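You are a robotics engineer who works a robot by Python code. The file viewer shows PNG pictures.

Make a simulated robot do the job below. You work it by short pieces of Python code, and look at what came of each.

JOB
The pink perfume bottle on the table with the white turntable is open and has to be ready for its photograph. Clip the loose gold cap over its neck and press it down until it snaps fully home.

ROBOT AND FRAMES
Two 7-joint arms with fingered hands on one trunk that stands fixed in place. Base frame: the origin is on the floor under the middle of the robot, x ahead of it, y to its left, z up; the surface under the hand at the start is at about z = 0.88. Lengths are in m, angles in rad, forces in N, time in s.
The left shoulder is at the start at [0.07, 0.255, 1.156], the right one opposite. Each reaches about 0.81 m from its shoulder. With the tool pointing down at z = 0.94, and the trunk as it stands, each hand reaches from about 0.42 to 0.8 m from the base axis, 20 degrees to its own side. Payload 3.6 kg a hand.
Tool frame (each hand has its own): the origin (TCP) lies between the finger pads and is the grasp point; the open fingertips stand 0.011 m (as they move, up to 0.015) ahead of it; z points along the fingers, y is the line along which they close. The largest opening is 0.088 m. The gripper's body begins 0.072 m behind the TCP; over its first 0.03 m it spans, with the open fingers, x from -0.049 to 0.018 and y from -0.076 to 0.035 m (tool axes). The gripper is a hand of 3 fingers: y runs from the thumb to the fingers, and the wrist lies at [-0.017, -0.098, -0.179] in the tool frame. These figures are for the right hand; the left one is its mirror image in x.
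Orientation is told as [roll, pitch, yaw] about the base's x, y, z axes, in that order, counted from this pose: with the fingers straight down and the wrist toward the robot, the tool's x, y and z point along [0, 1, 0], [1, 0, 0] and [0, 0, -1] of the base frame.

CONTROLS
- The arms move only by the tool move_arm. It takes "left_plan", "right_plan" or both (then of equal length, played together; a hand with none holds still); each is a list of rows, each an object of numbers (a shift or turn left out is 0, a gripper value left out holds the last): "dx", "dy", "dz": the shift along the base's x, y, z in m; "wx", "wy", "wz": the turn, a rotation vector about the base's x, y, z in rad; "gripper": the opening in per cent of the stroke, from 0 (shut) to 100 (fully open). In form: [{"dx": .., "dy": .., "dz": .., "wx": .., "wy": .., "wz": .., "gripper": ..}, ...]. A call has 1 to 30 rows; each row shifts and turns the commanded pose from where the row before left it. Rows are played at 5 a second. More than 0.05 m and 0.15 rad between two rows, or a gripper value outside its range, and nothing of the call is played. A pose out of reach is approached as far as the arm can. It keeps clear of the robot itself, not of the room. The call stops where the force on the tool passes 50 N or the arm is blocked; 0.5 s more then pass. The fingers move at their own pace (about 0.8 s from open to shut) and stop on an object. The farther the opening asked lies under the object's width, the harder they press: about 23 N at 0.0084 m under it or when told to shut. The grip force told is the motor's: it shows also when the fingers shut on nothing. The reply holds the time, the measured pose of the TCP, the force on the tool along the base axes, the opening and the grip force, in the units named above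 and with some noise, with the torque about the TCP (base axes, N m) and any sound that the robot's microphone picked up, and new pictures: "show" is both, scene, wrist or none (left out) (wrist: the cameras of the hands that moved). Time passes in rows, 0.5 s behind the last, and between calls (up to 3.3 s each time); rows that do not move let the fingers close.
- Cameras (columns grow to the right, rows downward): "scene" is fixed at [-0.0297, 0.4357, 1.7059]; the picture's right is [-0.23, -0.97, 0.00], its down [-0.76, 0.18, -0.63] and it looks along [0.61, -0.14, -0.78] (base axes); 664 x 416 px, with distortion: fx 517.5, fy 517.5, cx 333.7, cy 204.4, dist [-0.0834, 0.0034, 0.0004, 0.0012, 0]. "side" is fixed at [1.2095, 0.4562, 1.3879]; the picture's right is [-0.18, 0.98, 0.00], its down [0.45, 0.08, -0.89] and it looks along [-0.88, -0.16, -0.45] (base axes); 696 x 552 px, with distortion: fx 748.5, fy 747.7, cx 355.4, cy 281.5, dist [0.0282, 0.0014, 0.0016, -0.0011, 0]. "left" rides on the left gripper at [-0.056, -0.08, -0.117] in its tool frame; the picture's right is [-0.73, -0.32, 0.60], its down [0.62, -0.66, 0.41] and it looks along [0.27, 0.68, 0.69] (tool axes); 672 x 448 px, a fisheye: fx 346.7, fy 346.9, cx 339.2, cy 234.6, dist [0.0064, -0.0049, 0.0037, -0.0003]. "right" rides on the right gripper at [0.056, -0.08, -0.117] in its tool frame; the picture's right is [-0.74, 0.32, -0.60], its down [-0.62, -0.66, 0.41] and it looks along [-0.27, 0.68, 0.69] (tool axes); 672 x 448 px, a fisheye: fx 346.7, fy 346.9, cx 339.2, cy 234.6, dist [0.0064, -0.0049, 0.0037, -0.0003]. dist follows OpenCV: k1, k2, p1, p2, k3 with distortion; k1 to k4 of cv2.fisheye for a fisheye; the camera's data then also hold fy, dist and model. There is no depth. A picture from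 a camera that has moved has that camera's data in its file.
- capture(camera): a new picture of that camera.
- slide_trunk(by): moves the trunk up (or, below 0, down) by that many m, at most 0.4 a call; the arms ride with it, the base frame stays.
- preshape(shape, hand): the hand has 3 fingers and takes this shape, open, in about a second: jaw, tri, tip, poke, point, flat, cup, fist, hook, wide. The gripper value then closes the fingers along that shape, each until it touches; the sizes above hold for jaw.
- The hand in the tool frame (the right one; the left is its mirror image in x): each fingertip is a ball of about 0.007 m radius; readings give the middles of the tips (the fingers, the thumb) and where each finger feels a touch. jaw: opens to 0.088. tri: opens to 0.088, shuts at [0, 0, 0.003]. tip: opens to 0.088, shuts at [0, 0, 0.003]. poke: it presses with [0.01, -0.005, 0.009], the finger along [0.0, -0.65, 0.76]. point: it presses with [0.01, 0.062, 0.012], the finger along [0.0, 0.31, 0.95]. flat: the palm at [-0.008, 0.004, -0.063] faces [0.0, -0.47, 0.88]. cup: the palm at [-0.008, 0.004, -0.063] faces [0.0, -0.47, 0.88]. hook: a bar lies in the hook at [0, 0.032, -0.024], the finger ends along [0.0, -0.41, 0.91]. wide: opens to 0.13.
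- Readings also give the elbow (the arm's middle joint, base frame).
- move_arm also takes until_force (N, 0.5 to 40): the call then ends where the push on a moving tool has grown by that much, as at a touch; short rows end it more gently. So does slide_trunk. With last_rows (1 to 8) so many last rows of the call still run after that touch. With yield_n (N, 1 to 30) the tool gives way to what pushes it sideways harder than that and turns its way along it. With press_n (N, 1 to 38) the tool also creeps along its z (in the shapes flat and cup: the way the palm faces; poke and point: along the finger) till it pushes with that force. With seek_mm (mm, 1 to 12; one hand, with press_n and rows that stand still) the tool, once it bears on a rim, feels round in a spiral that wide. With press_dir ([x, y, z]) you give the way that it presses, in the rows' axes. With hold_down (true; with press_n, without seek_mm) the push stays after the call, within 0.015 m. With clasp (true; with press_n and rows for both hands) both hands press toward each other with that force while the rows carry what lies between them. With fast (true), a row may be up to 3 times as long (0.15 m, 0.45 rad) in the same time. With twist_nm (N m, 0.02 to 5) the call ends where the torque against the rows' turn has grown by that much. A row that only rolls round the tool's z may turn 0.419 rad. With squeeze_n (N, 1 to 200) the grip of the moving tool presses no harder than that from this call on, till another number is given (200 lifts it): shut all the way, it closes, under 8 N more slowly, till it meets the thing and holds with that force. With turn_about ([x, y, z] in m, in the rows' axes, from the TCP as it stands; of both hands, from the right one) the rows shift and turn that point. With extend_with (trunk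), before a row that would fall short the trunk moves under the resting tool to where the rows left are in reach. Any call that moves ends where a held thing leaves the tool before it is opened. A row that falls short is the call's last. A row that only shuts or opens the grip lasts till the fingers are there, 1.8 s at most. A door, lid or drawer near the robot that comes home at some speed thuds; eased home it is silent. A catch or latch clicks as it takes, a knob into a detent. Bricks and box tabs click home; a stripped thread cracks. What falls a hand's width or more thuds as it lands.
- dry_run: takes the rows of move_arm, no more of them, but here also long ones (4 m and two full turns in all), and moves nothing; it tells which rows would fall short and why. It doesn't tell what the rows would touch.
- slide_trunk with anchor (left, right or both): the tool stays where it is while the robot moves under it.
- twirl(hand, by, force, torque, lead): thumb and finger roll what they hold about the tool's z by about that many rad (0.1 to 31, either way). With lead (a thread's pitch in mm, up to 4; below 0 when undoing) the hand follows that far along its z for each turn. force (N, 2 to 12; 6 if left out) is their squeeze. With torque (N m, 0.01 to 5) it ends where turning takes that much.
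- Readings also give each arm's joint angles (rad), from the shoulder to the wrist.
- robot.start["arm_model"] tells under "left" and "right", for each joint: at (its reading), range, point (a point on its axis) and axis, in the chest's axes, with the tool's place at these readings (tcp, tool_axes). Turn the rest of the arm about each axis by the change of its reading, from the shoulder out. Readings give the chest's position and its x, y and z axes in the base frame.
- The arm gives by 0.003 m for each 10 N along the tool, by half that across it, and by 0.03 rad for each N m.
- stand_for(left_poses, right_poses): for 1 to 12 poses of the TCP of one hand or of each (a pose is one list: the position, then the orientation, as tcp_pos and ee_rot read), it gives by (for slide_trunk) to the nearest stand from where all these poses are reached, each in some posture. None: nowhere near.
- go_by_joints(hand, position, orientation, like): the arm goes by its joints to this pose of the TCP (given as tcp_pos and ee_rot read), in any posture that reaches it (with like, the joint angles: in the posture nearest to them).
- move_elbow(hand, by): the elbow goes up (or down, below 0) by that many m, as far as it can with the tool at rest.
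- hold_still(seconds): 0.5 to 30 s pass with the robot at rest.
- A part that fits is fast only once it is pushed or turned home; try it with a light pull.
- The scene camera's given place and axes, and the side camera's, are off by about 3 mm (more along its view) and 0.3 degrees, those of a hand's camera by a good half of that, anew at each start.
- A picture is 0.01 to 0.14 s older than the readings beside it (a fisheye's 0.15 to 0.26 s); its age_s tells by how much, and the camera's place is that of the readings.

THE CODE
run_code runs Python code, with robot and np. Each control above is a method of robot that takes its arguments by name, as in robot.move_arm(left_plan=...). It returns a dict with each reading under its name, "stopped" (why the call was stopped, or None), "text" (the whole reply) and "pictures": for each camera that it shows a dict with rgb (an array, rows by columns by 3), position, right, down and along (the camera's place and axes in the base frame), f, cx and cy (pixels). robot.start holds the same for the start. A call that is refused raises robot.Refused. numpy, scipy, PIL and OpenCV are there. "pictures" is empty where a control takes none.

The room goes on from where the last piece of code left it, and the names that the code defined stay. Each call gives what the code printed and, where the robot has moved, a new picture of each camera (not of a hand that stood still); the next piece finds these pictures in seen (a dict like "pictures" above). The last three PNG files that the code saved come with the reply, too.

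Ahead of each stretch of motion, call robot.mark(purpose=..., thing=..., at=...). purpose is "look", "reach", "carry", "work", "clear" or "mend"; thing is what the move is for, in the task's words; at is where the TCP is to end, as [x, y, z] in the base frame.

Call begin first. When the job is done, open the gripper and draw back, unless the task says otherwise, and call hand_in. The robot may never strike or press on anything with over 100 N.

Request:
begin()

```text
The code runs in /workdir/runs/start0.
time: 0.0
left_tcp_pos: [0.3217, 0.4368, 1.1311]
left_ee_rot: [-0.001, 0.003, -0.001]
left_wrist_force: [1.0, -0.6, -0.3]
left_wrist_torque: [-0.02, 0.0, 0.02]
left_gripper_width: 0.0876
left_finger_force: 0.1
left_shape: jaw
left_fingertips: [[-0.01, 0.0511, 0.0037], [0.0107, 0.0509, 0.0037], [0.0002, -0.0514, 0.0005]]
left_joint angles: [-0.01, 1.269, 1.059, 2.323, 1.581, -1.895, 0.508]
left_elbow: [0.0745, 0.5622, 1.0837]
right_tcp_pos: [0.4449, 0.0319, 1.1428]
right_ee_rot: [-0.001, 0.002, -0.001]
right_wrist_force: [-0.3, 0.0, 0.1]
right_wrist_torque: [-0.01, 0.01, 0.01]
right_gripper_width: 0.0877
right_finger_force: 0.1
right_shape: jaw
right_fingertips: [[0.0103, 0.0506, 0.003], [-0.0093, 0.0507, 0.0025], [-0.0002, -0.0513, 0.0013]]
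right_joint angles: [2.108, 0.147, -1.426, 1.796, -1.78, 1.726, -1.525]
right_elbow: [0.3559, -0.2702, 1.2869]
trunk travel left (down, up): [-0.3, 0.457]
chest position: [0.0531, 0.0009, 1.1574]
chest axes: [[0.9912, -0.0004, -0.1325], [0.0002, 1.0, -0.0014], [0.1325, 0.0013, 0.9912]]
at 0 s; pictures: scene, right, left, side
```

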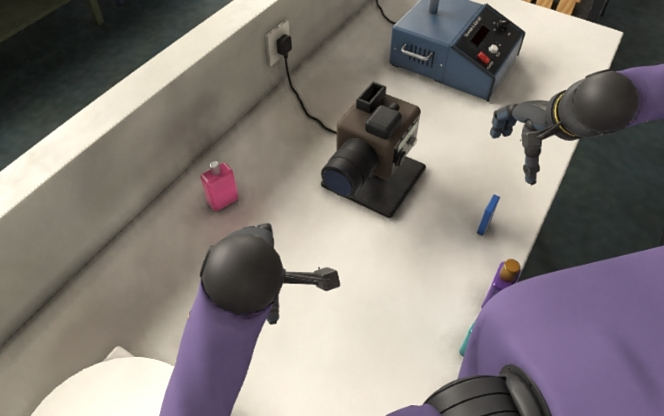

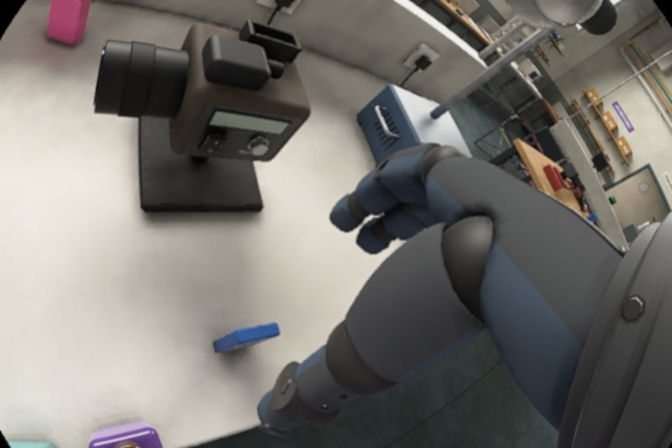

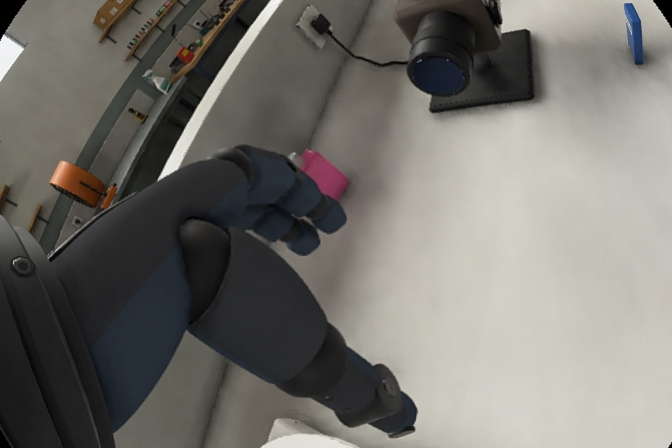

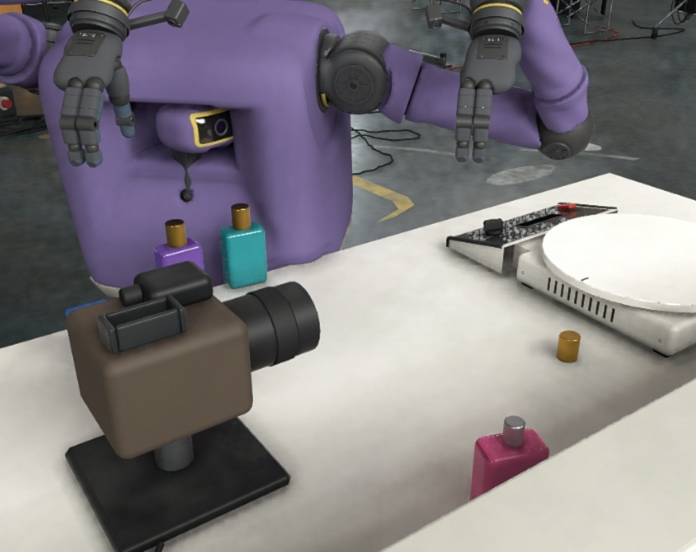

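```python
import cv2, numpy as np
from PIL import Image
print(robot.start.keys())
P=robot.start['pictures']
for k,v in P.items():
    print(k,{a:(b if a!='rgb' else b.shape) for a,b in v.items()})
def crop(p,box,s,name):
    im=Image.fromarray(p['rgb']).crop(box); im=im.resize((im.width*s,im.height*s),Image.BICUBIC); im.save(name)
crop(P['side'],(450,310,610,510),5,'a.png')
crop(P['scene'],(180,140,270,230),10,'b.png')
print(robot.start['arm_model'])
```

```text
dict_keys(['stopped', 'text', 'time', 'left_tcp_pos', 'left_ee_rot', 'left_wrist_force', 'left_wrist_torque', 'left_gripper_width', 'left_finger_force', 'left_shape', 'left_fingertips', 'left_joint angles', 'left_elbow', 'right_tcp_pos', 'right_ee_rot', 'right_wrist_force', 'right_wrist_torque', 'right_gripper_width', 'right_finger_force', 'right_shape', 'right_fingertips', 'right_joint angles', 'right_elbow', 'trunk travel left (down, up)', 'chest position', 'chest axes', 'pictures', 'arm_model'])
scene {'position': array([-0.0297,  0.4357,  1.7059]), 'right': array([-0.2284, -0.9736,  0.    ]), 'down': array([-0.7551,  0.1772, -0.6313]), 'along': array([ 0.6146, -0.1442, -0.7756]), 'f': 517.5, 'cx': 333.7, 'cy': 204.4, 'fy': 517.5, 'dist': array([-0.0834,  0.0034,  0.0004,  0.0012,  0.    ]), 'model': 'radial', 'age_s': 0.053, 'rgb': (416, 664, 3)}
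right {'position': array([0.3683, 0.0905, 1.2605]), 'right': array([ 0.3176, -0.7343,  0.6001]), 'down': array([-0.6653, -0.6234, -0.4107]), 'along': array([ 0.6757, -0.2688, -0.6865]), 'f': 346.7, 'cx': 339.2, 'cy': 234.6, 'fy': 346.9, 'dist': array([ 0.0064, -0.0049,  0.0037, -0.0003]), 'model': 'fisheye', 'age_s': 0.231, 'rgb': (448, 672, 3)}
left {'position': array([0.2415, 0.3817, 1.2478]), 'right': array([-0.3204, -0.7342, -0.5986]), 'down': array([-0.6645,  0.6245, -0.4103]), 'along': array([ 0.6751,  0.2663, -0.6881]), 'f': 346.7, 'cx': 339.2, 'cy': 234.6, 'fy': 346.9, 'dist': array([ 0.0064, -0.0049,  0.0037, -0.0003]), 'model': 'fisheye', 'age_s': 0.247, 'rgb': (448, 672, 3)}
side {'position': array([1.2095, 0.4562, 1.3879]), 'right': array([-0.1791,  0.9838,  0.    ]), 'down': array([ 0.4459,  0.0811, -0.8914]), 'along': array([-0.877 , -0.1596, -0.4532]), 'f': 748.5, 'cx': 355.4, 'cy': 281.5, 'fy': 747.7, 'dist': array([ 0.0282,  0.0014,  0.0016, -0.0011,  0.    ]), 'model': 'radial', 'age_s': 0.03, 'rgb': (552, 696, 3)}
{'left': {'at': [-0.011, 1.26833, 1.05994, 2.32234, 1.58179, -1.89543, 0.50841], 'range': [[-1.15192, 2.96706], [-0.40143, 2.56563], [-2.56563, 2.56563], [0.03491, 2.51327], [-2.86234, 2.86234], [-2.00713, 2.00713], [-3.00197, 3.00197]], 'point': [[0.0167, 0.185, 0.0008], [0.0167, 0.253, 0.0009], [0.0164, 0.3424, -0.0269], [0.0303, 0.5585, -0.0675], [0.0736, 0.5414, 0.0172], [0.1449, 0.4507, 0.1755], [0.1836, 0.4508, 0.1364]], 'axis': [[0.0002, -1.0, -0.0014], [1.0, 0.0002, -0.0082], [0.0026, -0.955, 0.2966], [0.8685, -0.1449, -0.474], [-0.364, 0.4628, -0.8083], [-0.346, -0.8729, -0.344], [-0.7036, -0.0012, 0.7106]], 'slides': [False, False, False, False, False, False, False], 'tcp': [0.2659, 0.4343, 0.0113], 'tool_axes': [[0.0001, 1.0, 0.0018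], [0.991, -0.0004, 0.1342], [0.1342, 0.0018, -0.991]]}, 'right': {'at': [2.10801, 0.14713, -1.42593, 1.79594, -1.78093, 1.72665, -1.52629], 'range': [[-1.15192, 2.96706], [-0.40143, 2.56563], [-2.56563, 2.56563], [0.03491, 2.51327], [-2.86234, 2.86234], [-2.00713, 2.00713], [-3.00197, 3.00197]], 'point': [[0.0167, -0.1882, 0.0003], [0.0167, -0.2562, 0.0002], [0.0962, -0.27, 0.0478], [0.2829, -0.2736, 0.1646], [0.2944, -0.1805, 0.1879], [0.2669, 0.0128, 0.2038], [0.3056, 0.0129, 0.1647]], 'axis': [[0.0002, -1.0, -0.0014], [0.5141, 0.0013, -0.8577], [0.8485, -0.1471, 0.5083], [-0.5268, -0.144, 0.8377], [-0.1406, 0.9867, 0.0812], [-0.7099, -0.0433, -0.7029], [0.7036, 0.0013, -0.7106]], 'slides': [False, False, False, False, False, False, False], 'tcp': [0.3878, 0.0298, 0.0396], 'tool_axes': [[-0.0001, 1.0, 0.0018], [0.991, -0.0002, 0.1342], [0.1342, 0.0018, -0.9909]]}}
at 0 s; pictures: a.png, b.png
```

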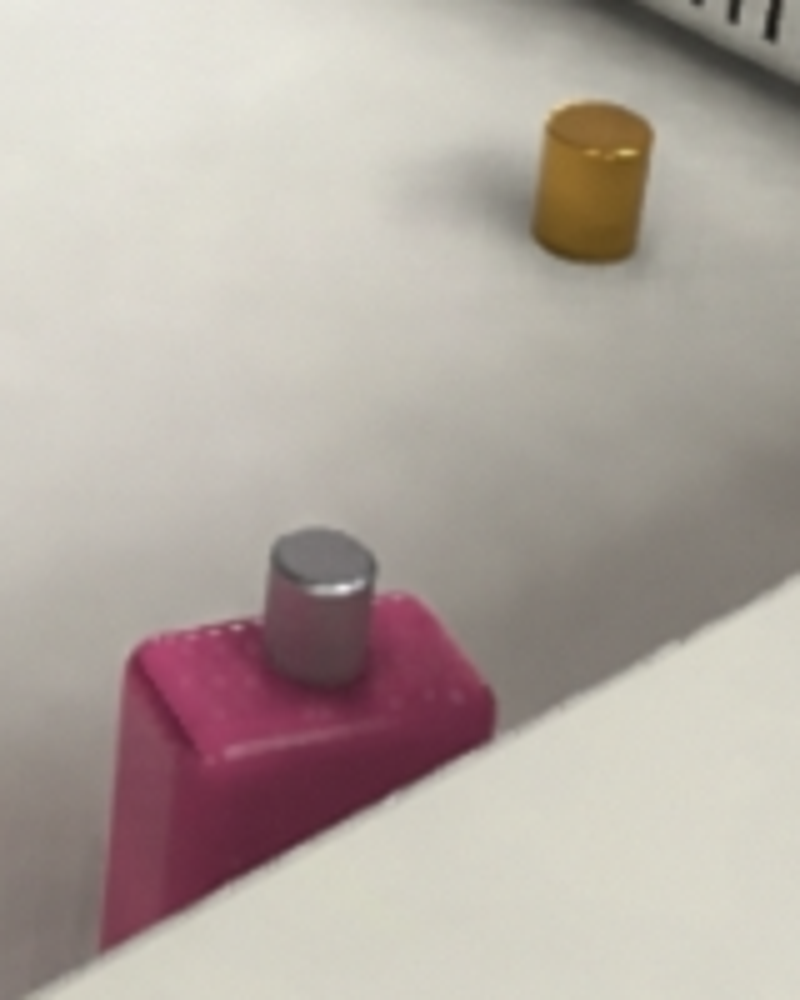

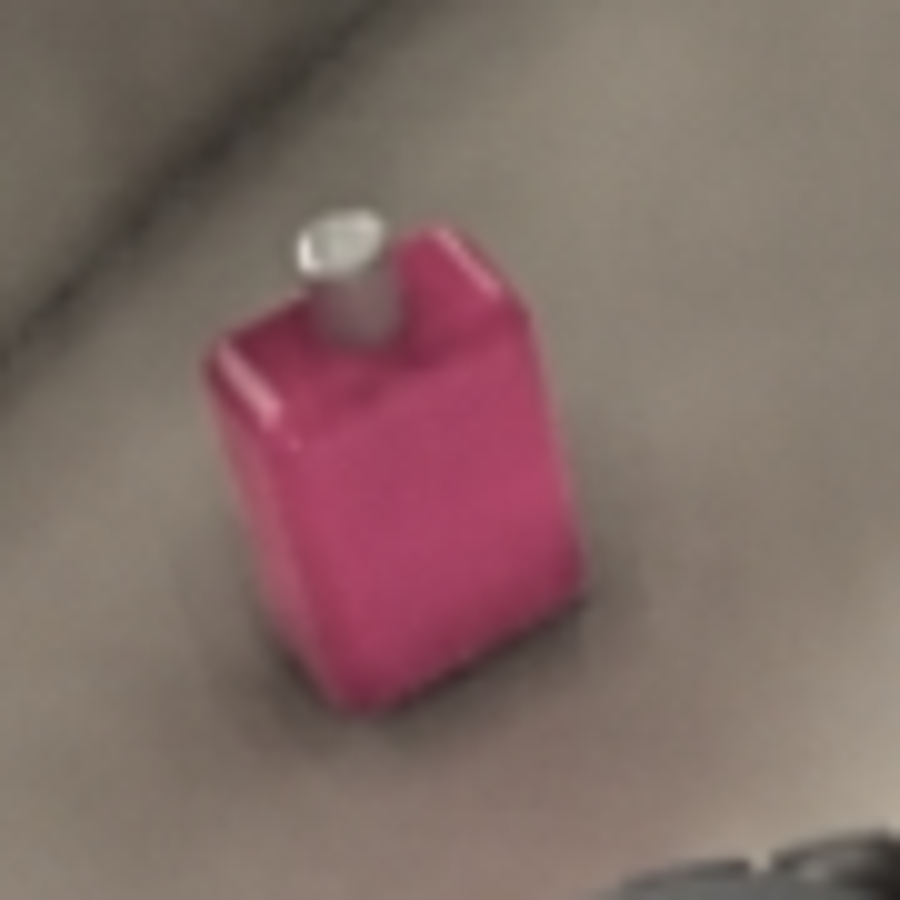

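```python
def Kd(p): return np.array([[p['f'],0,p['cx']],[0,p['fy'],p['cy']],[0,0,1.]]), np.array(p['dist'],float)
def Rm(p): return np.array([p['right'],p['down'],p['along']],float)
def ray(p,u,v):
    K,d=Kd(p); pt=np.array([[[u,v]]],float)
    n=(cv2.fisheye.undistortPoints(pt,K,d) if p['model']=='fisheye' else cv2.undistortPoints(pt,K,d)).ravel()
    r=Rm(p).T@np.array([n[0],n[1],1]); return np.array(p['position'],float), r/np.linalg.norm(r)
def proj(p,X):
    X=np.atleast_2d(np.array(X,float)); c=(X-p['position'])@Rm(p).T; K,d=Kd(p)
    if p['model']=='fisheye':
        r=np.hypot(c[:,0],c[:,1]); th=np.arctan2(r,c[:,2]); td=th*(1+d[0]*th**2+d[1]*th**4+d[2]*th**6+d[3]*th**8)
        return np.c_[K[0,0]*td*c[:,0]/r+K[0,2],K[1,1]*td*c[:,1]/r+K[1,2]]
    return cv2.projectPoints(c,np.zeros(3),np.zeros(3),K,d)[0].reshape(-1,2)
def tri(*rs):
    A=np.zeros((3,3));b=np.zeros(3)
    for o,d in rs:
        M=np.eye(3)-np.outer(d,d);A+=M;b+=M@o
    X=np.linalg.solve(A,b); return X,[np.linalg.norm(np.cross(X-o,d)) for o,d in rs]
def atz(r,z): o,d=r; return o+d*(z-o[2])/d[2]
def c2(box,s,u,v): return box[0]+u/s-.5, box[1]+v/s-.5
S=lambda u,v: ray(P['side'],*c2((450,310),5,u,v)); C=lambda u,v: ray(P['scene'],*c2((180,140),10,u,v))
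print('neck top',tri(S(323,558),C(341,243)))
print('neck base',tri(S(315,660),C(362,320)))
for z in (0.87,0.88,0.89):
    print(z,'cap base',atz(S(586,235),z), 'bottle corners', atz(C(360,715),z),atz(C(585,595),z))
print(tri(S(135,650),C(525,320)), tri(S(410,595),C(290,450)),tri(S(495,700),C(210,355)),tri(S(205,765),C(440,230)))
crop(P['left'],(260,120,380,240),8,'a.png')
crop(P['right'],(20,0,140,80),8,'b.png')
crop(P['side'],(0,0,696,552),2,'c.png')
```

```text
neck top (array([0.68195618, 0.49994986, 0.99561232]), [np.float64(0.0033859113214568426), np.float64(0.0033859113214567936)])
neck base (array([0.68199004, 0.50015126, 0.97403756]), [np.float64(0.0029486115649548167), np.float64(0.0029486115649545682)])
0.87 cap base [0.36630543 0.57625469 0.87      ] bottle corners [0.67148539 0.52274797 0.87      ] [0.69306547 0.47334366 0.87      ]
0.88 cap base [0.38258646 0.57393659 0.88      ] bottle corners [0.66309701 0.5217066  0.88      ] [0.68441892 0.47289332 0.88      ]
0.89 cap base [0.39886749 0.57161848 0.89      ] bottle corners [0.65470862 0.52066523 0.89      ] [0.67577237 0.47244298 0.89      ]
(array([0.6792672 , 0.46964969, 0.96942437]), [np.float64(0.002764637023700082), np.float64(0.0027646370237000392)]) (array([0.65528658, 0.51707668, 0.96984487]), [np.float64(0.0027790865635618223), np.float64(0.0027790865635616514)]) (array([0.68271485, 0.53034049, 0.97068737]), [np.float64(0.002757446345536236), np.float64(0.002757446345536236)]) (array([0.70725101, 0.48288274, 0.96949783]), [np.float64(0.0034414319176088366), np.float64(0.0034414319176088075)])
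at 0 s; pictures: a.png, b.png, c.png
```

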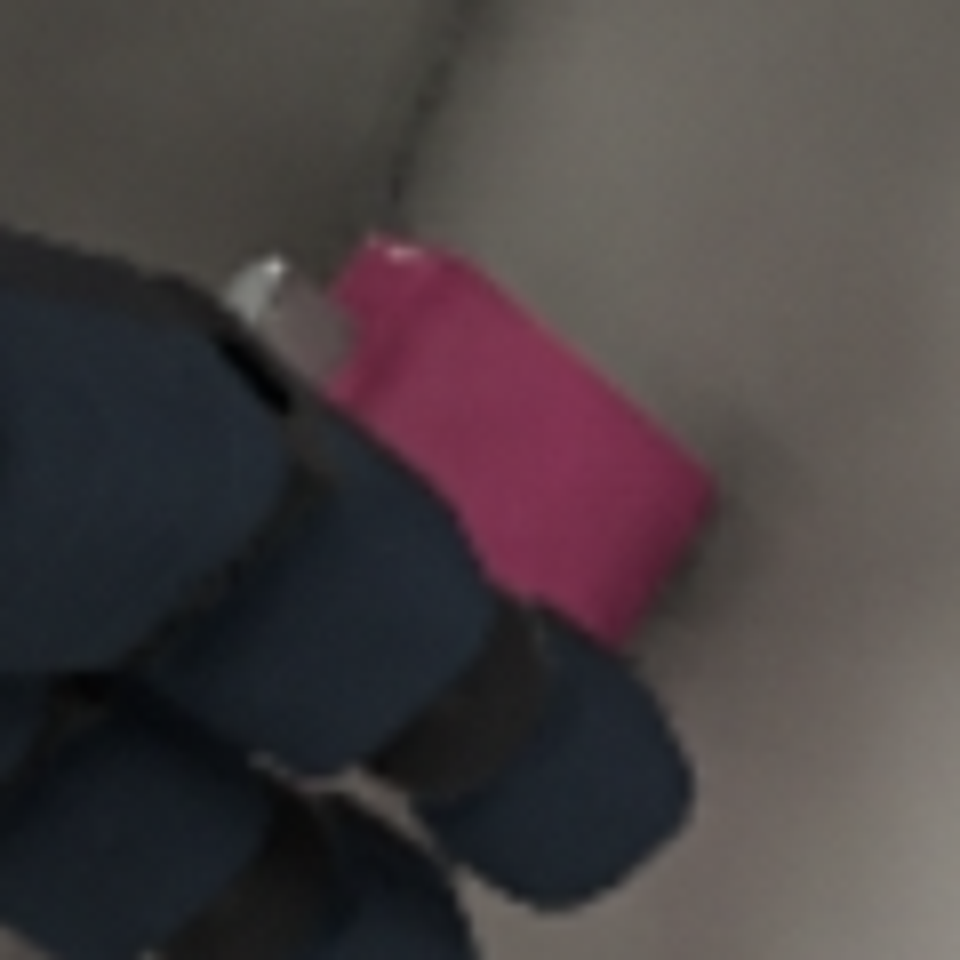

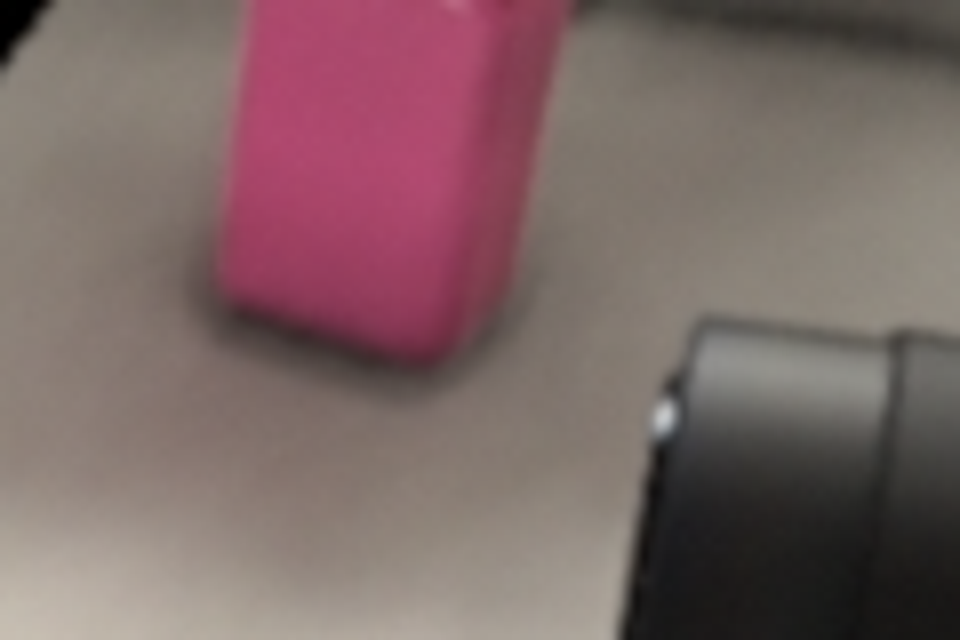

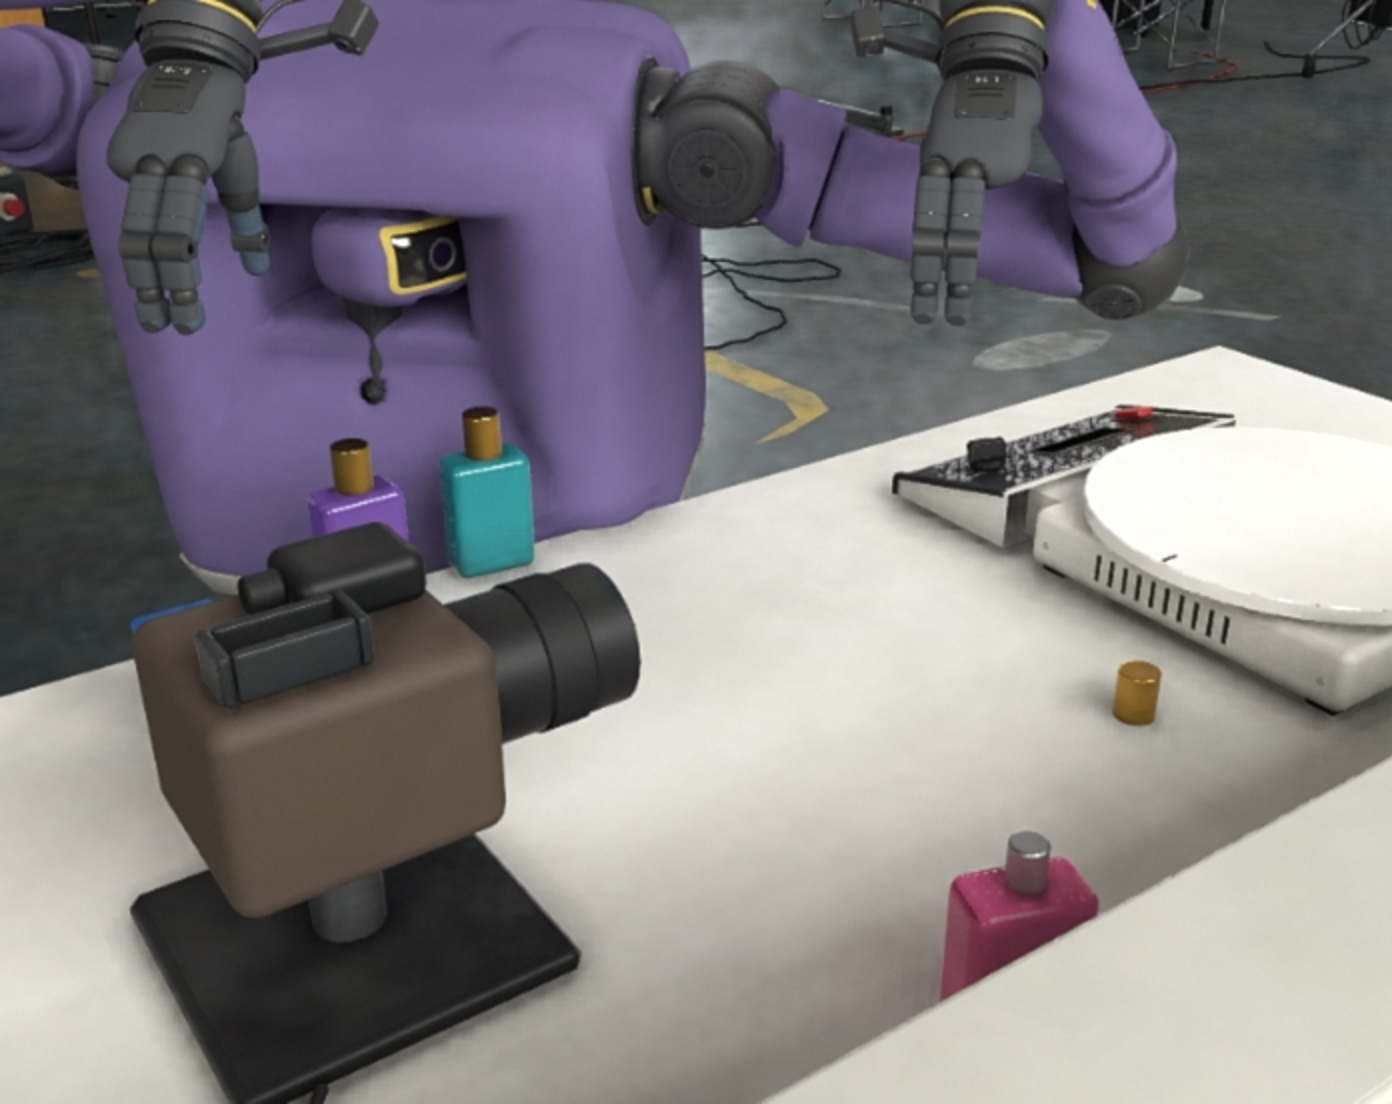

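```python
R_=lambda u,v: ray(P['right'],*c2((20,0),8,u,v)); L_=lambda u,v: ray(P['left'],*c2((260,120),8,u,v))
print('corner',tri(C(585,595),R_(440,368),L_(720,490)))
print('corner2',tri(C(360,718),R_(218,300)))
print('necktop',tri(C(341,243),L_(252,285)),tri(S(323,558),L_(252,285)))
crop(P['scene'],(0,0,664,416),2,'a.png')
crop(P['left'],(0,0,672,448),2,'b.png')
# wall foot in scene
for uv in [(0,349),(100,247),(185,161),(260,104)]:
    print('foot',atz(ray(P['scene'],*uv),0.884))
for z in (1.0,1.03,1.05,1.07,1.1):
    print(z,'top edge scene',[atz(ray(P['scene'],*uv),z).round(3) for uv in [(0,217),(150,96),(280,3)]],'side',[atz(ray(P['side'],*uv),z).round(3) for uv in [(385,551),(696,379)]])
for uv in [(518,283),(665,355)]:
    print('turntable',atz(ray(P['side'],*uv),0.884))
```

```text
corner (array([0.68179658, 0.46957073, 0.88193256]), [np.float64(0.0032921176437268923), np.float64(0.0010810575570624182), np.float64(0.004225267303322109)])
corner2 (array([0.65910213, 0.52143235, 0.8816102 ]), [np.float64(0.0014259016724176387), np.float64(0.0014259016724174809)])
necktop (array([0.69873866, 0.50191399, 0.98167867]), [np.float64(0.003363777679105101), np.float64(0.003363777679105271)]) (array([0.68092033, 0.49542005, 0.99410076]), [np.float64(0.001295514908508812), np.float64(0.0012955149085087294)])
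foot [0.43946571 0.92027014 0.884     ]
foot [0.62156373 0.75232575 0.884     ]
foot [0.81781243 0.57571099 0.884     ]
foot [0.97130793 0.38619944 0.884     ]
1.0 top edge scene [array([0.638, 0.894, 1.   ]), array([0.915, 0.622, 1.   ]), array([1.227, 0.286, 1.   ])] side [array([0.846, 0.41 , 1.   ]), array([0.595, 0.658, 1.   ])]
1.03 top edge scene [array([0.61 , 0.874, 1.03 ]), array([0.874, 0.614, 1.03 ]), array([1.174, 0.293, 1.03 ])] side [array([0.874, 0.414, 1.03 ]), array([0.643, 0.643, 1.03 ])]
1.05 top edge scene [array([0.591, 0.861, 1.05 ]), array([0.848, 0.609, 1.05 ]), array([1.138, 0.297, 1.05 ])] side [array([0.893, 0.416, 1.05 ]), array([0.674, 0.632, 1.05 ])]
1.07 top edge scene [array([0.572, 0.848, 1.07 ]), array([0.821, 0.604, 1.07 ]), array([1.102, 0.301, 1.07 ])] side [array([0.912, 0.418, 1.07 ]), array([0.706, 0.622, 1.07 ])]
1.1 top edge scene [array([0.544, 0.829, 1.1  ]), array([0.781, 0.596, 1.1  ]), array([1.049, 0.307, 1.1  ])] side [array([0.94 , 0.422, 1.1  ]), array([0.753, 0.606, 1.1  ])]
turntable [0.19595876 0.51616789 0.884     ]
turntable [0.36315781 0.69277547 0.884     ]
at 0 s; pictures: a.png, b.png
```

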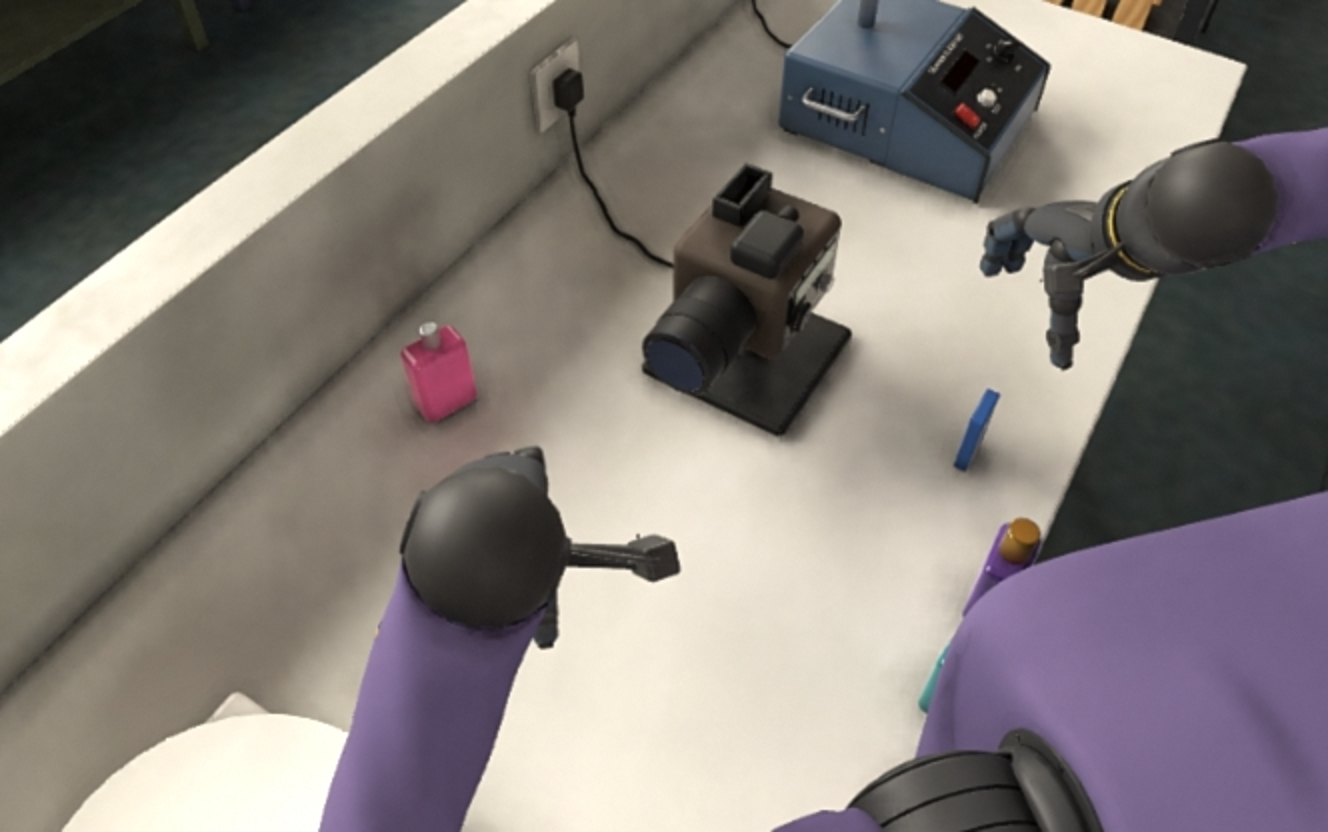

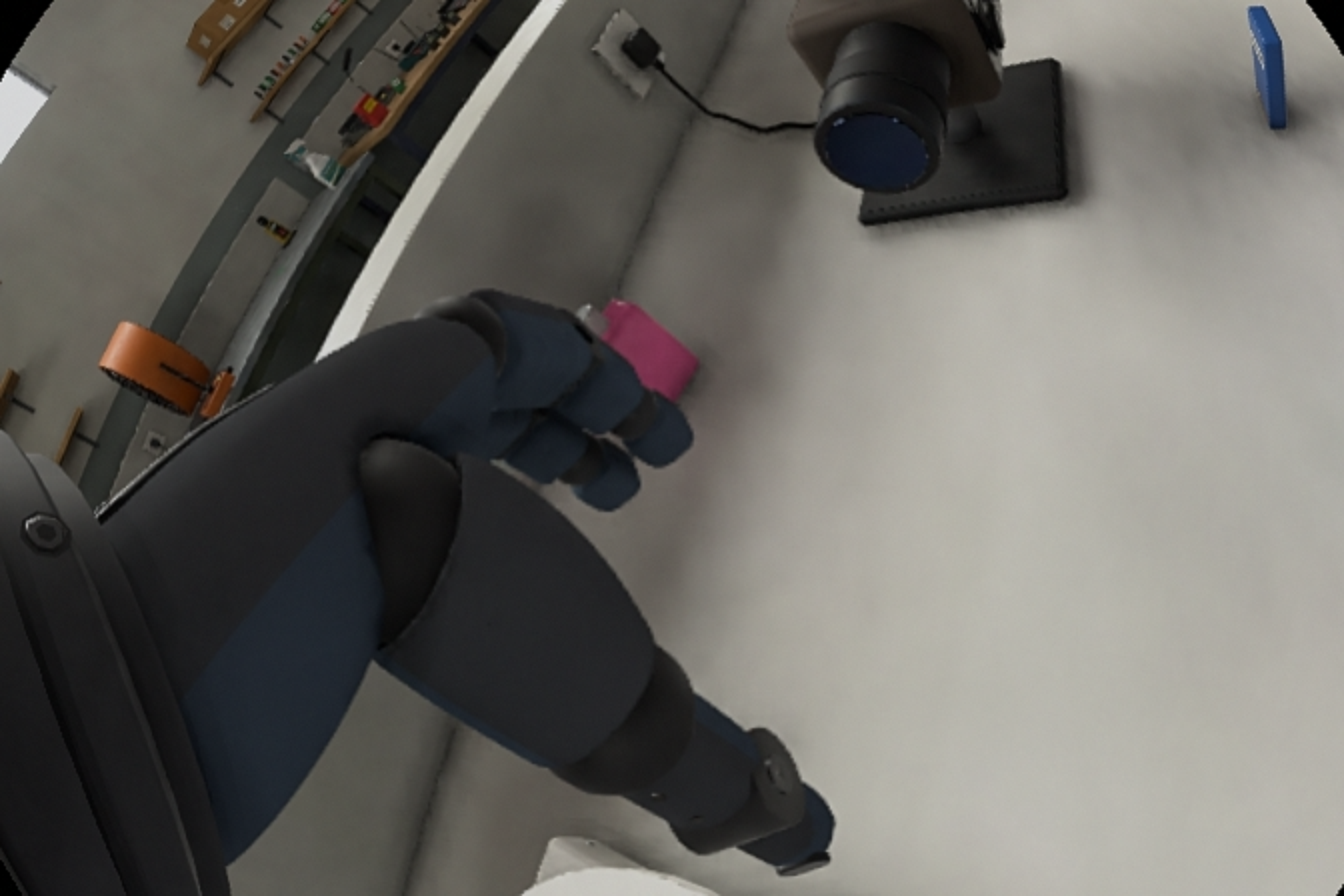

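```python
from scipy.spatial.transform import Rotation as Rot
from scipy.optimize import least_squares
st=robot.start; AM=st['arm_model']['left']
def fk(q,rd=st):
    R=np.eye(3);t=np.zeros(3);pts=[]
    for i in range(7):
        p=np.array(AM['point'][i]);a=np.array(AM['axis'][i]);a/=np.linalg.norm(a)
        pts.append(R@p+t)
        Ri=Rot.from_rotvec(a*(q[i]-AM['at'][i])).as_matrix()
        t=R@(p-Ri@p)+t;R=R@Ri
    Cc=np.array(rd['chest axes']).T;c=np.array(rd['chest position'])
    return Cc@(R@np.array(AM['tcp'])+t)+c, Cc@R@np.array(AM['tool_axes']).T, np.array(pts)@Cc.T+c
print(fk(st['left_joint angles']))
R0=np.array([[0,1,0],[1,0,0],[0,0,-1.]]).T
def Rt(rpy): return Rot.from_euler('xyz',rpy).as_matrix()@R0
for uv in [(0,348),(345,250),(610,173),(696,200)]: print('table edge',atz(ray(P['side'],*uv),0.882).round(3))
print(robot.dry_run(left_plan=[dict(dx=0.063,dy=0.137,dz=-0.16,wz=0.785),dict(dz=-0.066),dict(dz=0.13),dict(dx=0.297,dy=-0.074),dict(dz=-0.04)])['text'])
print(robot.stand_for(left_poses=[[0.385,0.574,0.905,0,0,0.785],[0.682,0.5,1.0,0,0,0.785]]))
lo,hi=np.array(AM['range']).T
def ik(pos,rpy,ez,q0):
    def f(q):
        p,R,pts=fk(q); return np.r_[(p-pos)*10,Rot.from_matrix(R@Rt(rpy).T).as_rotvec(),(pts[3][2]-ez)*3]
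    s=least_squares(f,q0,bounds=(lo,hi)); return s.x,s.cost,fk(s.x)[2][3]
for pos in ([0.385,0.574,0.97],[0.385,0.574,0.905],[0.682,0.5,1.0]):
  for ez in (0.96,1.0,1.05,1.1,1.15,1.2):
    q,c,e=ik(np.array(pos),[0,0,0.785],ez,np.array(st['left_joint angles'])); print(pos,ez,q.round(2),round(c,5),e.round(3))
```

```text
(array([0.31839601, 0.43500578, 1.13292269]), array([[ 0.00115177,  1.00005801,  0.00265221],
       [ 0.9999998 , -0.00124075,  0.00205733],
       [ 0.00197233,  0.00265022, -1.00005925]]), array([[0.06979604, 0.18589436, 1.15572121],
       [0.06982289, 0.25389449, 1.15572514],
       [0.06589592, 0.34327715, 1.1281397 ],
       [0.0744218 , 0.55934207, 1.08588842],
       [0.1285316 , 0.54220386, 1.16412088],
       [0.22006286, 0.45144203, 1.31162146],
       [0.25328281, 0.4515255 , 1.26776893]]))
table edge [ 0.492 -0.13   0.882]
table edge [0.122 0.241 0.882]
table edge [-0.356  0.71   0.882]
table edge [-0.22   0.85   0.882]
every row is in reach
left fingertips at the last pose, as now bent (base frame): [[0.723, 0.528, 0.993], [0.709, 0.542, 0.993], [0.644, 0.463, 0.995]]
{'stopped': None, 'text': 'by: -0.1', 'by': -0.1, 'pictures': {}}
[0.385, 0.574, 0.97] 0.96 [ 0.09  0.84  0.65  2.09  0.56 -1.83  0.57] 0.0 [0.085 0.498 0.96 ]
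[0.385, 0.574, 0.97] 1.0 [-0.11  0.99  0.67  2.09  0.7  -1.71  0.74] 0.0 [0.056 0.525 1.   ]
[0.385, 0.574, 0.97] 1.05 [-0.39  1.15  0.79  2.09  0.82 -1.56  0.9 ] 0.0 [0.034 0.547 1.05 ]
[0.385, 0.574, 0.97] 1.1 [-0.78  1.26  1.04  2.09  0.9  -1.41  1.03] 0.0 [0.022 0.558 1.1  ]
[0.385, 0.574, 0.97] 1.15 [-1.15  1.31  1.32  2.09  0.95 -1.33  1.1 ] 0.00126 [0.021 0.563 1.134]
[0.385, 0.574, 0.97] 1.2 [-1.15  1.33  1.32  2.07  0.97 -1.36  1.1 ] 0.01942 [0.027 0.564 1.136]
[0.385, 0.574, 0.905] 0.96 [-0.13  0.84  0.6   2.06  0.55 -1.59  0.69] 0.0 [0.043 0.497 0.96 ]
[0.385, 0.574, 0.905] 1.0 [-0.29  0.98  0.61  2.06  0.64 -1.48  0.84] 0.0 [0.027 0.522 1.   ]
[0.385, 0.574, 0.905] 1.05 [-0.52  1.13  0.69  2.06  0.72 -1.36  1.  ] 0.0 [0.018 0.544 1.05 ]
[0.385, 0.574, 0.905] 1.1 [-0.86  1.26  0.89  2.06  0.78 -1.23  1.14] 0.0 [0.018 0.558 1.1  ]
[0.385, 0.574, 0.905] 1.15 [-1.15  1.32  1.1   2.06  0.81 -1.16  1.22] 0.00219 [0.024 0.563 1.128]
[0.385, 0.574, 0.905] 1.2 [-1.15  1.35  1.1   2.04  0.83 -1.19  1.22] 0.02268 [0.031 0.564 1.131]
[0.682, 0.5, 1.0] 0.96 [ 1.14  0.29  0.18  1.14 -0.26 -1.46  0.38] 0.02704 [0.337 0.349 1.022]
[0.682, 0.5, 1.0] 1.0 [ 1.19  0.3   0.16  1.07 -0.26 -1.48  0.38] 0.00956 [0.343 0.351 1.036]
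[0.682, 0.5, 1.0] 1.05 [ 1.26  0.31  0.14  0.95 -0.26 -1.49  0.38] 0.00032 [0.35  0.353 1.056]
[0.682, 0.5, 1.0] 1.1 [ 1.4   0.66 -0.72  0.92  0.49 -1.45  0.77] 0.0 [0.323 0.43  1.1  ]
[0.682, 0.5, 1.0] 1.15 [-1.15  2.39  1.02  0.95  1.37 -1.03  1.1 ] 0.01689 [0.309 0.449 1.211]
[0.682, 0.5, 1.0] 1.2 [-1.15  2.41  1.01  0.92  1.4  -1.04  1.08] 0.00061 [0.313 0.444 1.212]
at 0 s; pictures: scene, side
```

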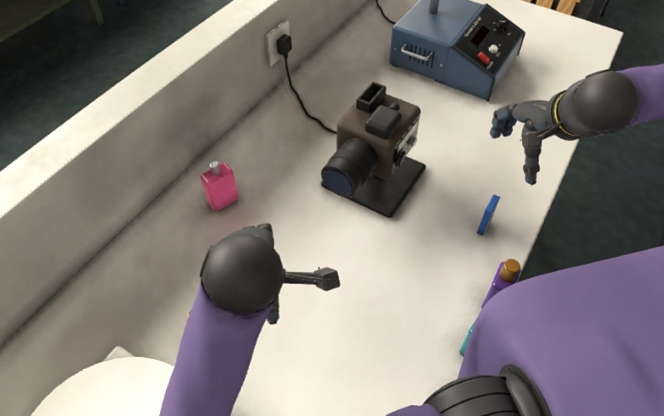

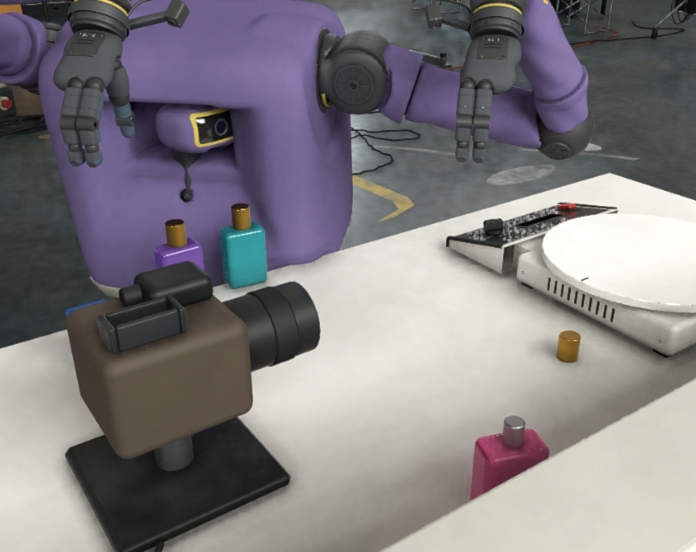

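```python
q0=np.array(st['left_joint angles'])
hov=np.array([0.385,0.573,0.97])
q1,c,e=ik(hov,[0,0,0.785],1.085,q0); print(q1,c,e)
for s in np.linspace(0,1,6):
    p,R,pts=fk(q0+(q1-q0)*s); print(p.round(3),pts[3].round(3))
robot.mark(purpose='reach',thing='loose gold cap',at=[0.385,0.573,0.904])
r=robot.go_by_joints(hand='left',position=hov.tolist(),orientation=[0,0,0.785],like=q1.tolist())
print(r['text'])
```

```text
[-0.64514873  1.22934082  0.94396279  2.0939977   0.88016096 -1.45819671
  0.99463922] 1.6549743272151503e-22 [0.02448339 0.55578981 1.085     ]
[0.318 0.435 1.133] [0.074 0.559 1.086]
[0.345 0.455 1.108] [0.065 0.559 1.083]
[0.367 0.48  1.078] [0.056 0.558 1.081]
[0.381 0.509 1.044] [0.046 0.557 1.081]
[0.387 0.54  1.007] [0.035 0.557 1.082]
[0.385 0.573 0.97 ] [0.024 0.556 1.085]
time: 2.6
left_tcp_pos: [0.3849, 0.5733, 0.9691]
left_ee_rot: [0.0, 0.004, 0.782]
left_wrist_force: [-0.5, 0.0, -0.1]
left_wrist_torque: [0.01, -0.01, -0.03]
left_gripper_width: 0.0877
left_finger_force: 0.0
left_shape: jaw
left_fingertips: [[-0.01, 0.0511, 0.0037], [0.0107, 0.0509, 0.0037], [0.0002, -0.0514, 0.0005]]
left_joint angles: [-0.574, 1.201, 0.918, 2.11, 0.871, -1.499, 0.965]
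left_elbow: [0.0274, 0.554, 1.0729]
right_tcp_pos: [0.4448, 0.032, 1.143]
right_ee_rot: [-0.001, 0.002, -0.001]
right_wrist_force: [-0.4, 0.6, -0.5]
right_wrist_torque: [-0.02, -0.04, 0.01]
right_gripper_width: 0.0877
right_finger_force: 0.1
right_shape: jaw
right_fingertips: [[0.0103, 0.0506, 0.003], [-0.0093, 0.0507, 0.0025], [-0.0002, -0.0513, 0.0013]]
right_joint angles: [2.112, 0.147, -1.422, 1.794, -1.777, 1.73, -1.529]
right_elbow: [0.3551, -0.271, 1.2841]
trunk travel left (down, up): [-0.3, 0.457]
chest position: [0.0535, 0.0017, 1.1556]
chest axes: [[0.991, -0.0002, -0.1339], [0.0, 1.0, -0.0015], [0.1339, 0.0015, 0.991]]
at 3 s; pictures: scene, left, side
```

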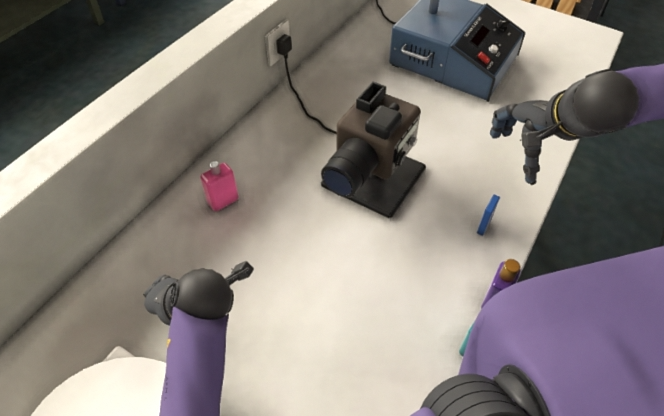

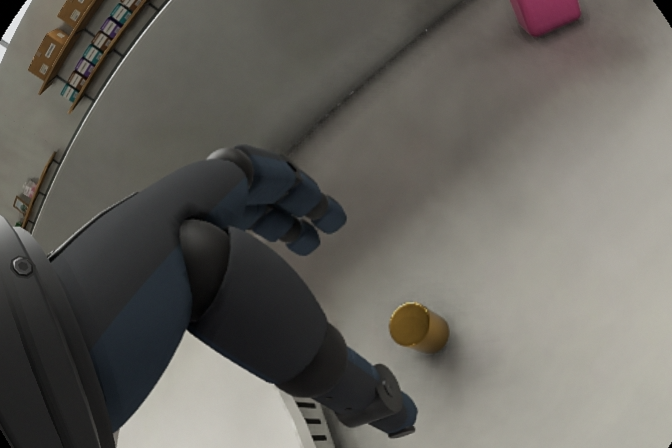

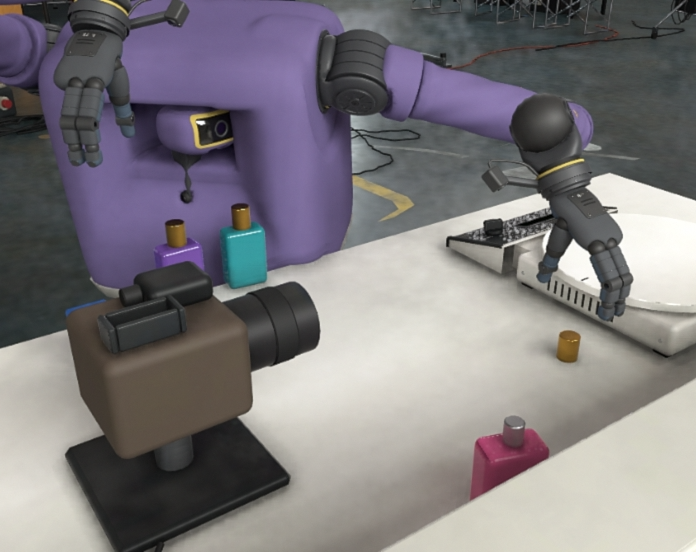

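```python
H1=dict(seen); r1=r
def avg(cam,n=4):
    ps=[robot.capture(camera=cam)['pictures'][cam] for i in range(n)]
    p=dict(ps[-1]); p['rgb']=np.mean([x['rgb'] for x in ps],0).round().astype(np.uint8)
    for k in ('position','right','down','along'): p[k]=np.mean([x[k] for x in ps],0)
    return p
H1['left']=avg('left'); H1['side']=avg('side')
crop(H1['left'],(375,285,465,370),10,'a.png')
crop(H1['side'],(545,320,595,370),16,'b.png')
crop(H1['left'],(495,0,595,60),10,'c.png')
print({k:v for k,v in H1['left'].items() if k!='rgb'})
```

```text
{'position': array([0.3673, 0.4766, 1.0864]), 'right': array([ 0.2912, -0.7475, -0.5971]), 'down': array([-0.9118, -0.0282, -0.4096]), 'along': array([ 0.2893,  0.6637, -0.6898]), 'f': 346.7, 'cx': 339.2, 'cy': 234.6, 'fy': 346.9, 'dist': array([ 0.0064, -0.0049,  0.0037, -0.0003]), 'model': 'fisheye', 'age_s': 0.234}
at 3 s; pictures: a.png, b.png, c.png
```

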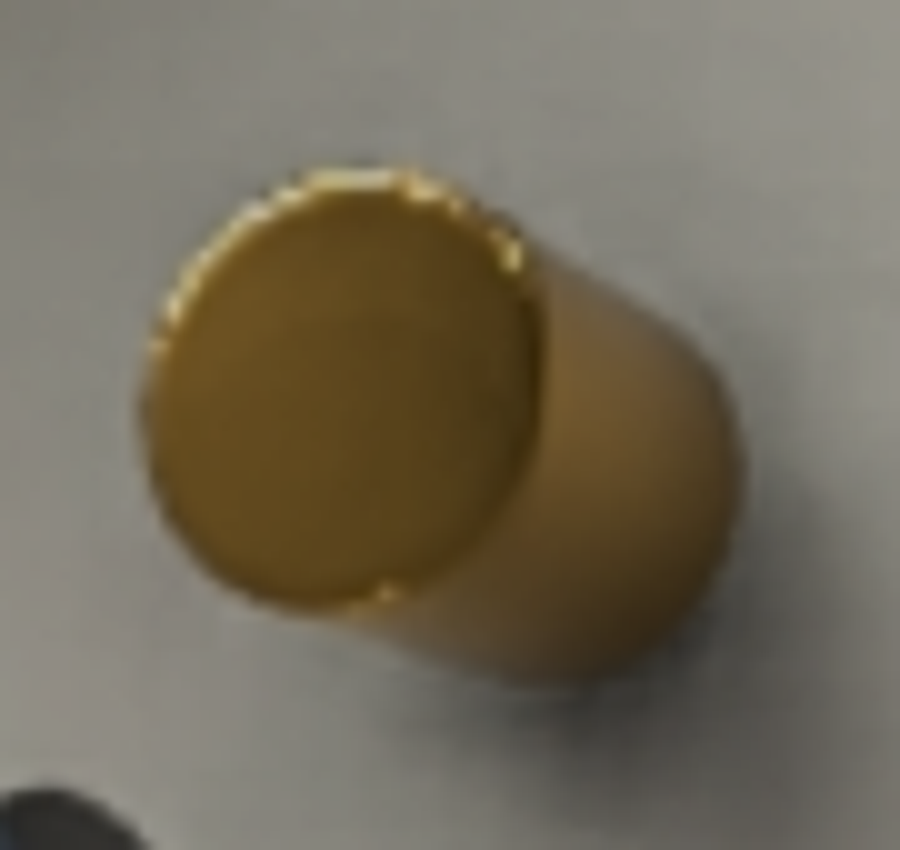

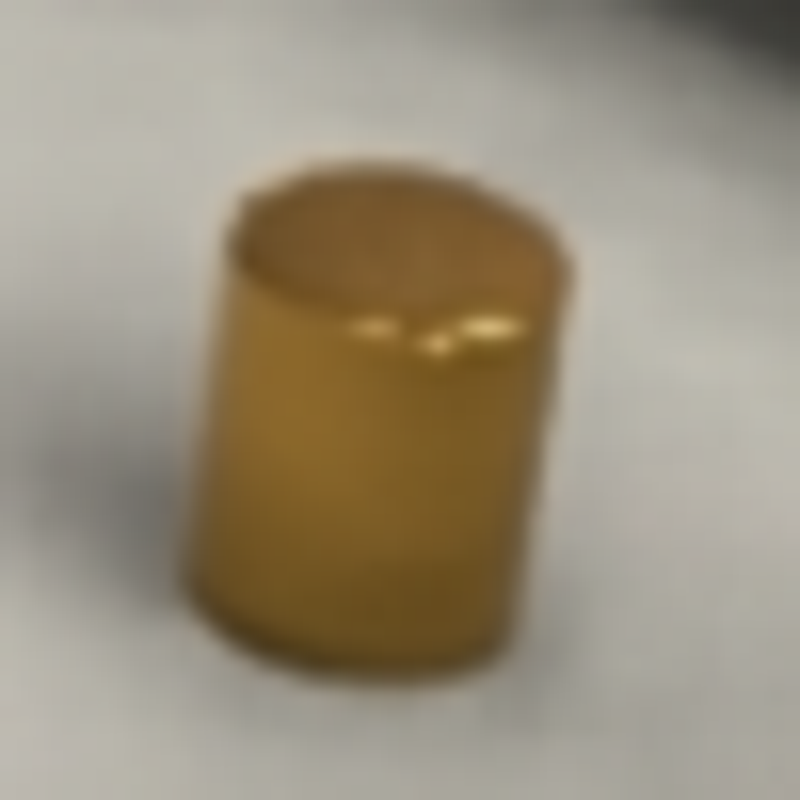

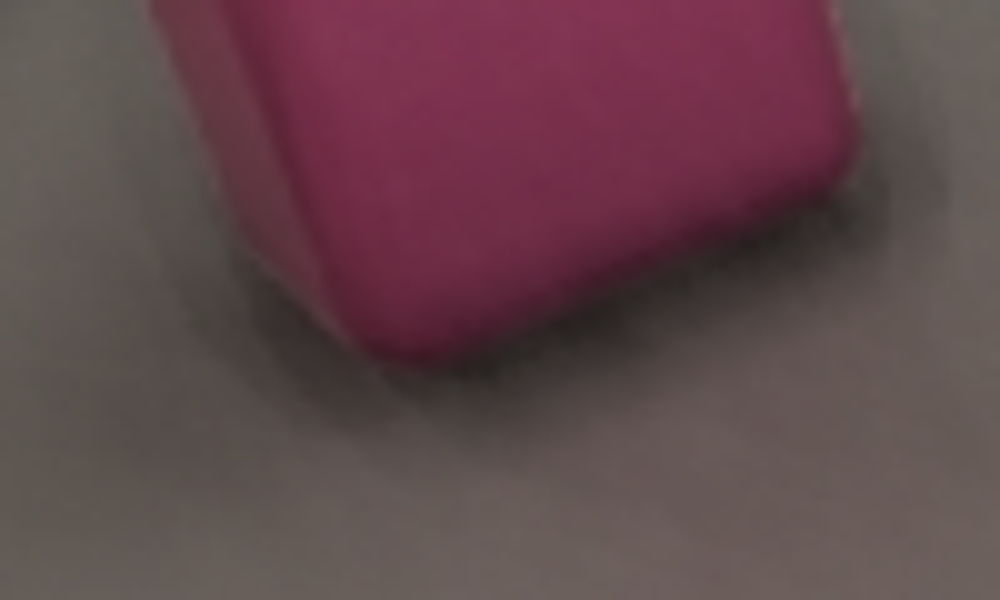

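```python
th=np.linspace(0,2*np.pi,120,endpoint=False)
def circ(c,rad,ax=(0,0,1)):
    ax=np.array(ax,float);ax/=np.linalg.norm(ax);a=np.cross(ax,[0,1,0]);a/=np.linalg.norm(a);b=np.cross(ax,a)
    return np.array(c)+rad*(np.outer(np.cos(th),a)+np.outer(np.sin(th),b))
def sil(p,base,rad,h,ax=(0,0,1)):
    ax=np.array(ax,float);ax/=np.linalg.norm(ax)
    return cv2.convexHull(proj(p,np.r_[circ(base,rad,ax),circ(np.array(base)+ax*h,rad,ax)]).astype(np.float32))
def dist(poly,pts):
    A=np.array(poly,float).reshape(-1,2);B=np.roll(A,-1,0);out=[]
    for q in pts:
        t=np.clip(((q-A)*(B-A)).sum(1)/(((B-A)**2).sum(1)+1e-12),0,1);d=np.linalg.norm(A+t[:,None]*(B-A)-q,axis=1).min()
        out.append(d*np.sign(cv2.pointPolygonTest(A.astype(np.float32),(float(q[0]),float(q[1])),False)))
    return np.array(out)
def cp(box,s,L): return np.array([c2(box,s,*u) for u in L])
pl=cp((375,285),10,[(360,167),(250,200),(165,305),(140,410),(165,515),(240,592),(400,643),(560,688),(660,645),(735,535),(745,450),(700,345),(600,275),(480,205)])
ps=cp((545,320),16,[(380,160),(270,185),(228,240),(205,420),(182,580),(260,660),(380,685),(490,665),(520,610),(548,440),(573,270),(500,195)])
def f(x): return np.r_[dist(sil(H1['left'],x[:3],x[3],x[4]),pl),dist(sil(H1['side'],x[:3],x[3],x[4]),ps)*0.5]
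s=least_squares(f,[0.385,0.573,0.882,0.0135,0.033],diff_step=1e-4,x_scale=1e-3); print(s.x,s.fun.round(2))
for z in (0.880,0.882,0.884):
    s=least_squares(lambda x:dist(sil(H1['left'],[x[0],x[1],z],x[2],x[3]),pl),[0.385,0.573,0.0135,0.033],diff_step=1e-4,x_scale=1e-3);print(z,s.x,s.cost)
```

```text
[0.38776934 0.57118667 0.88080846 0.01291274 0.03214061] [ 0.14 -0.25  0.18  0.22  0.29  0.01  0.35 -0.48 -0.32 -0.17 -0.2  -0.1
 -0.15  0.11 -0.51  0.13  0.78  0.85  0.83  0.84  0.67 -0.04 -0.54 -0.59
 -0.67 -0.55]
0.88 [0.38781782 0.57127171 0.01289832 0.03269618] 0.23196925620153677
0.882 [0.38761928 0.5703558  0.01277399 0.03237511] 0.23196668890683061
0.884 [0.38742042 0.56943816 0.01264888 0.03205918] 0.2319645629318558
at 3 s; pictures: none, as the robot has not moved
```

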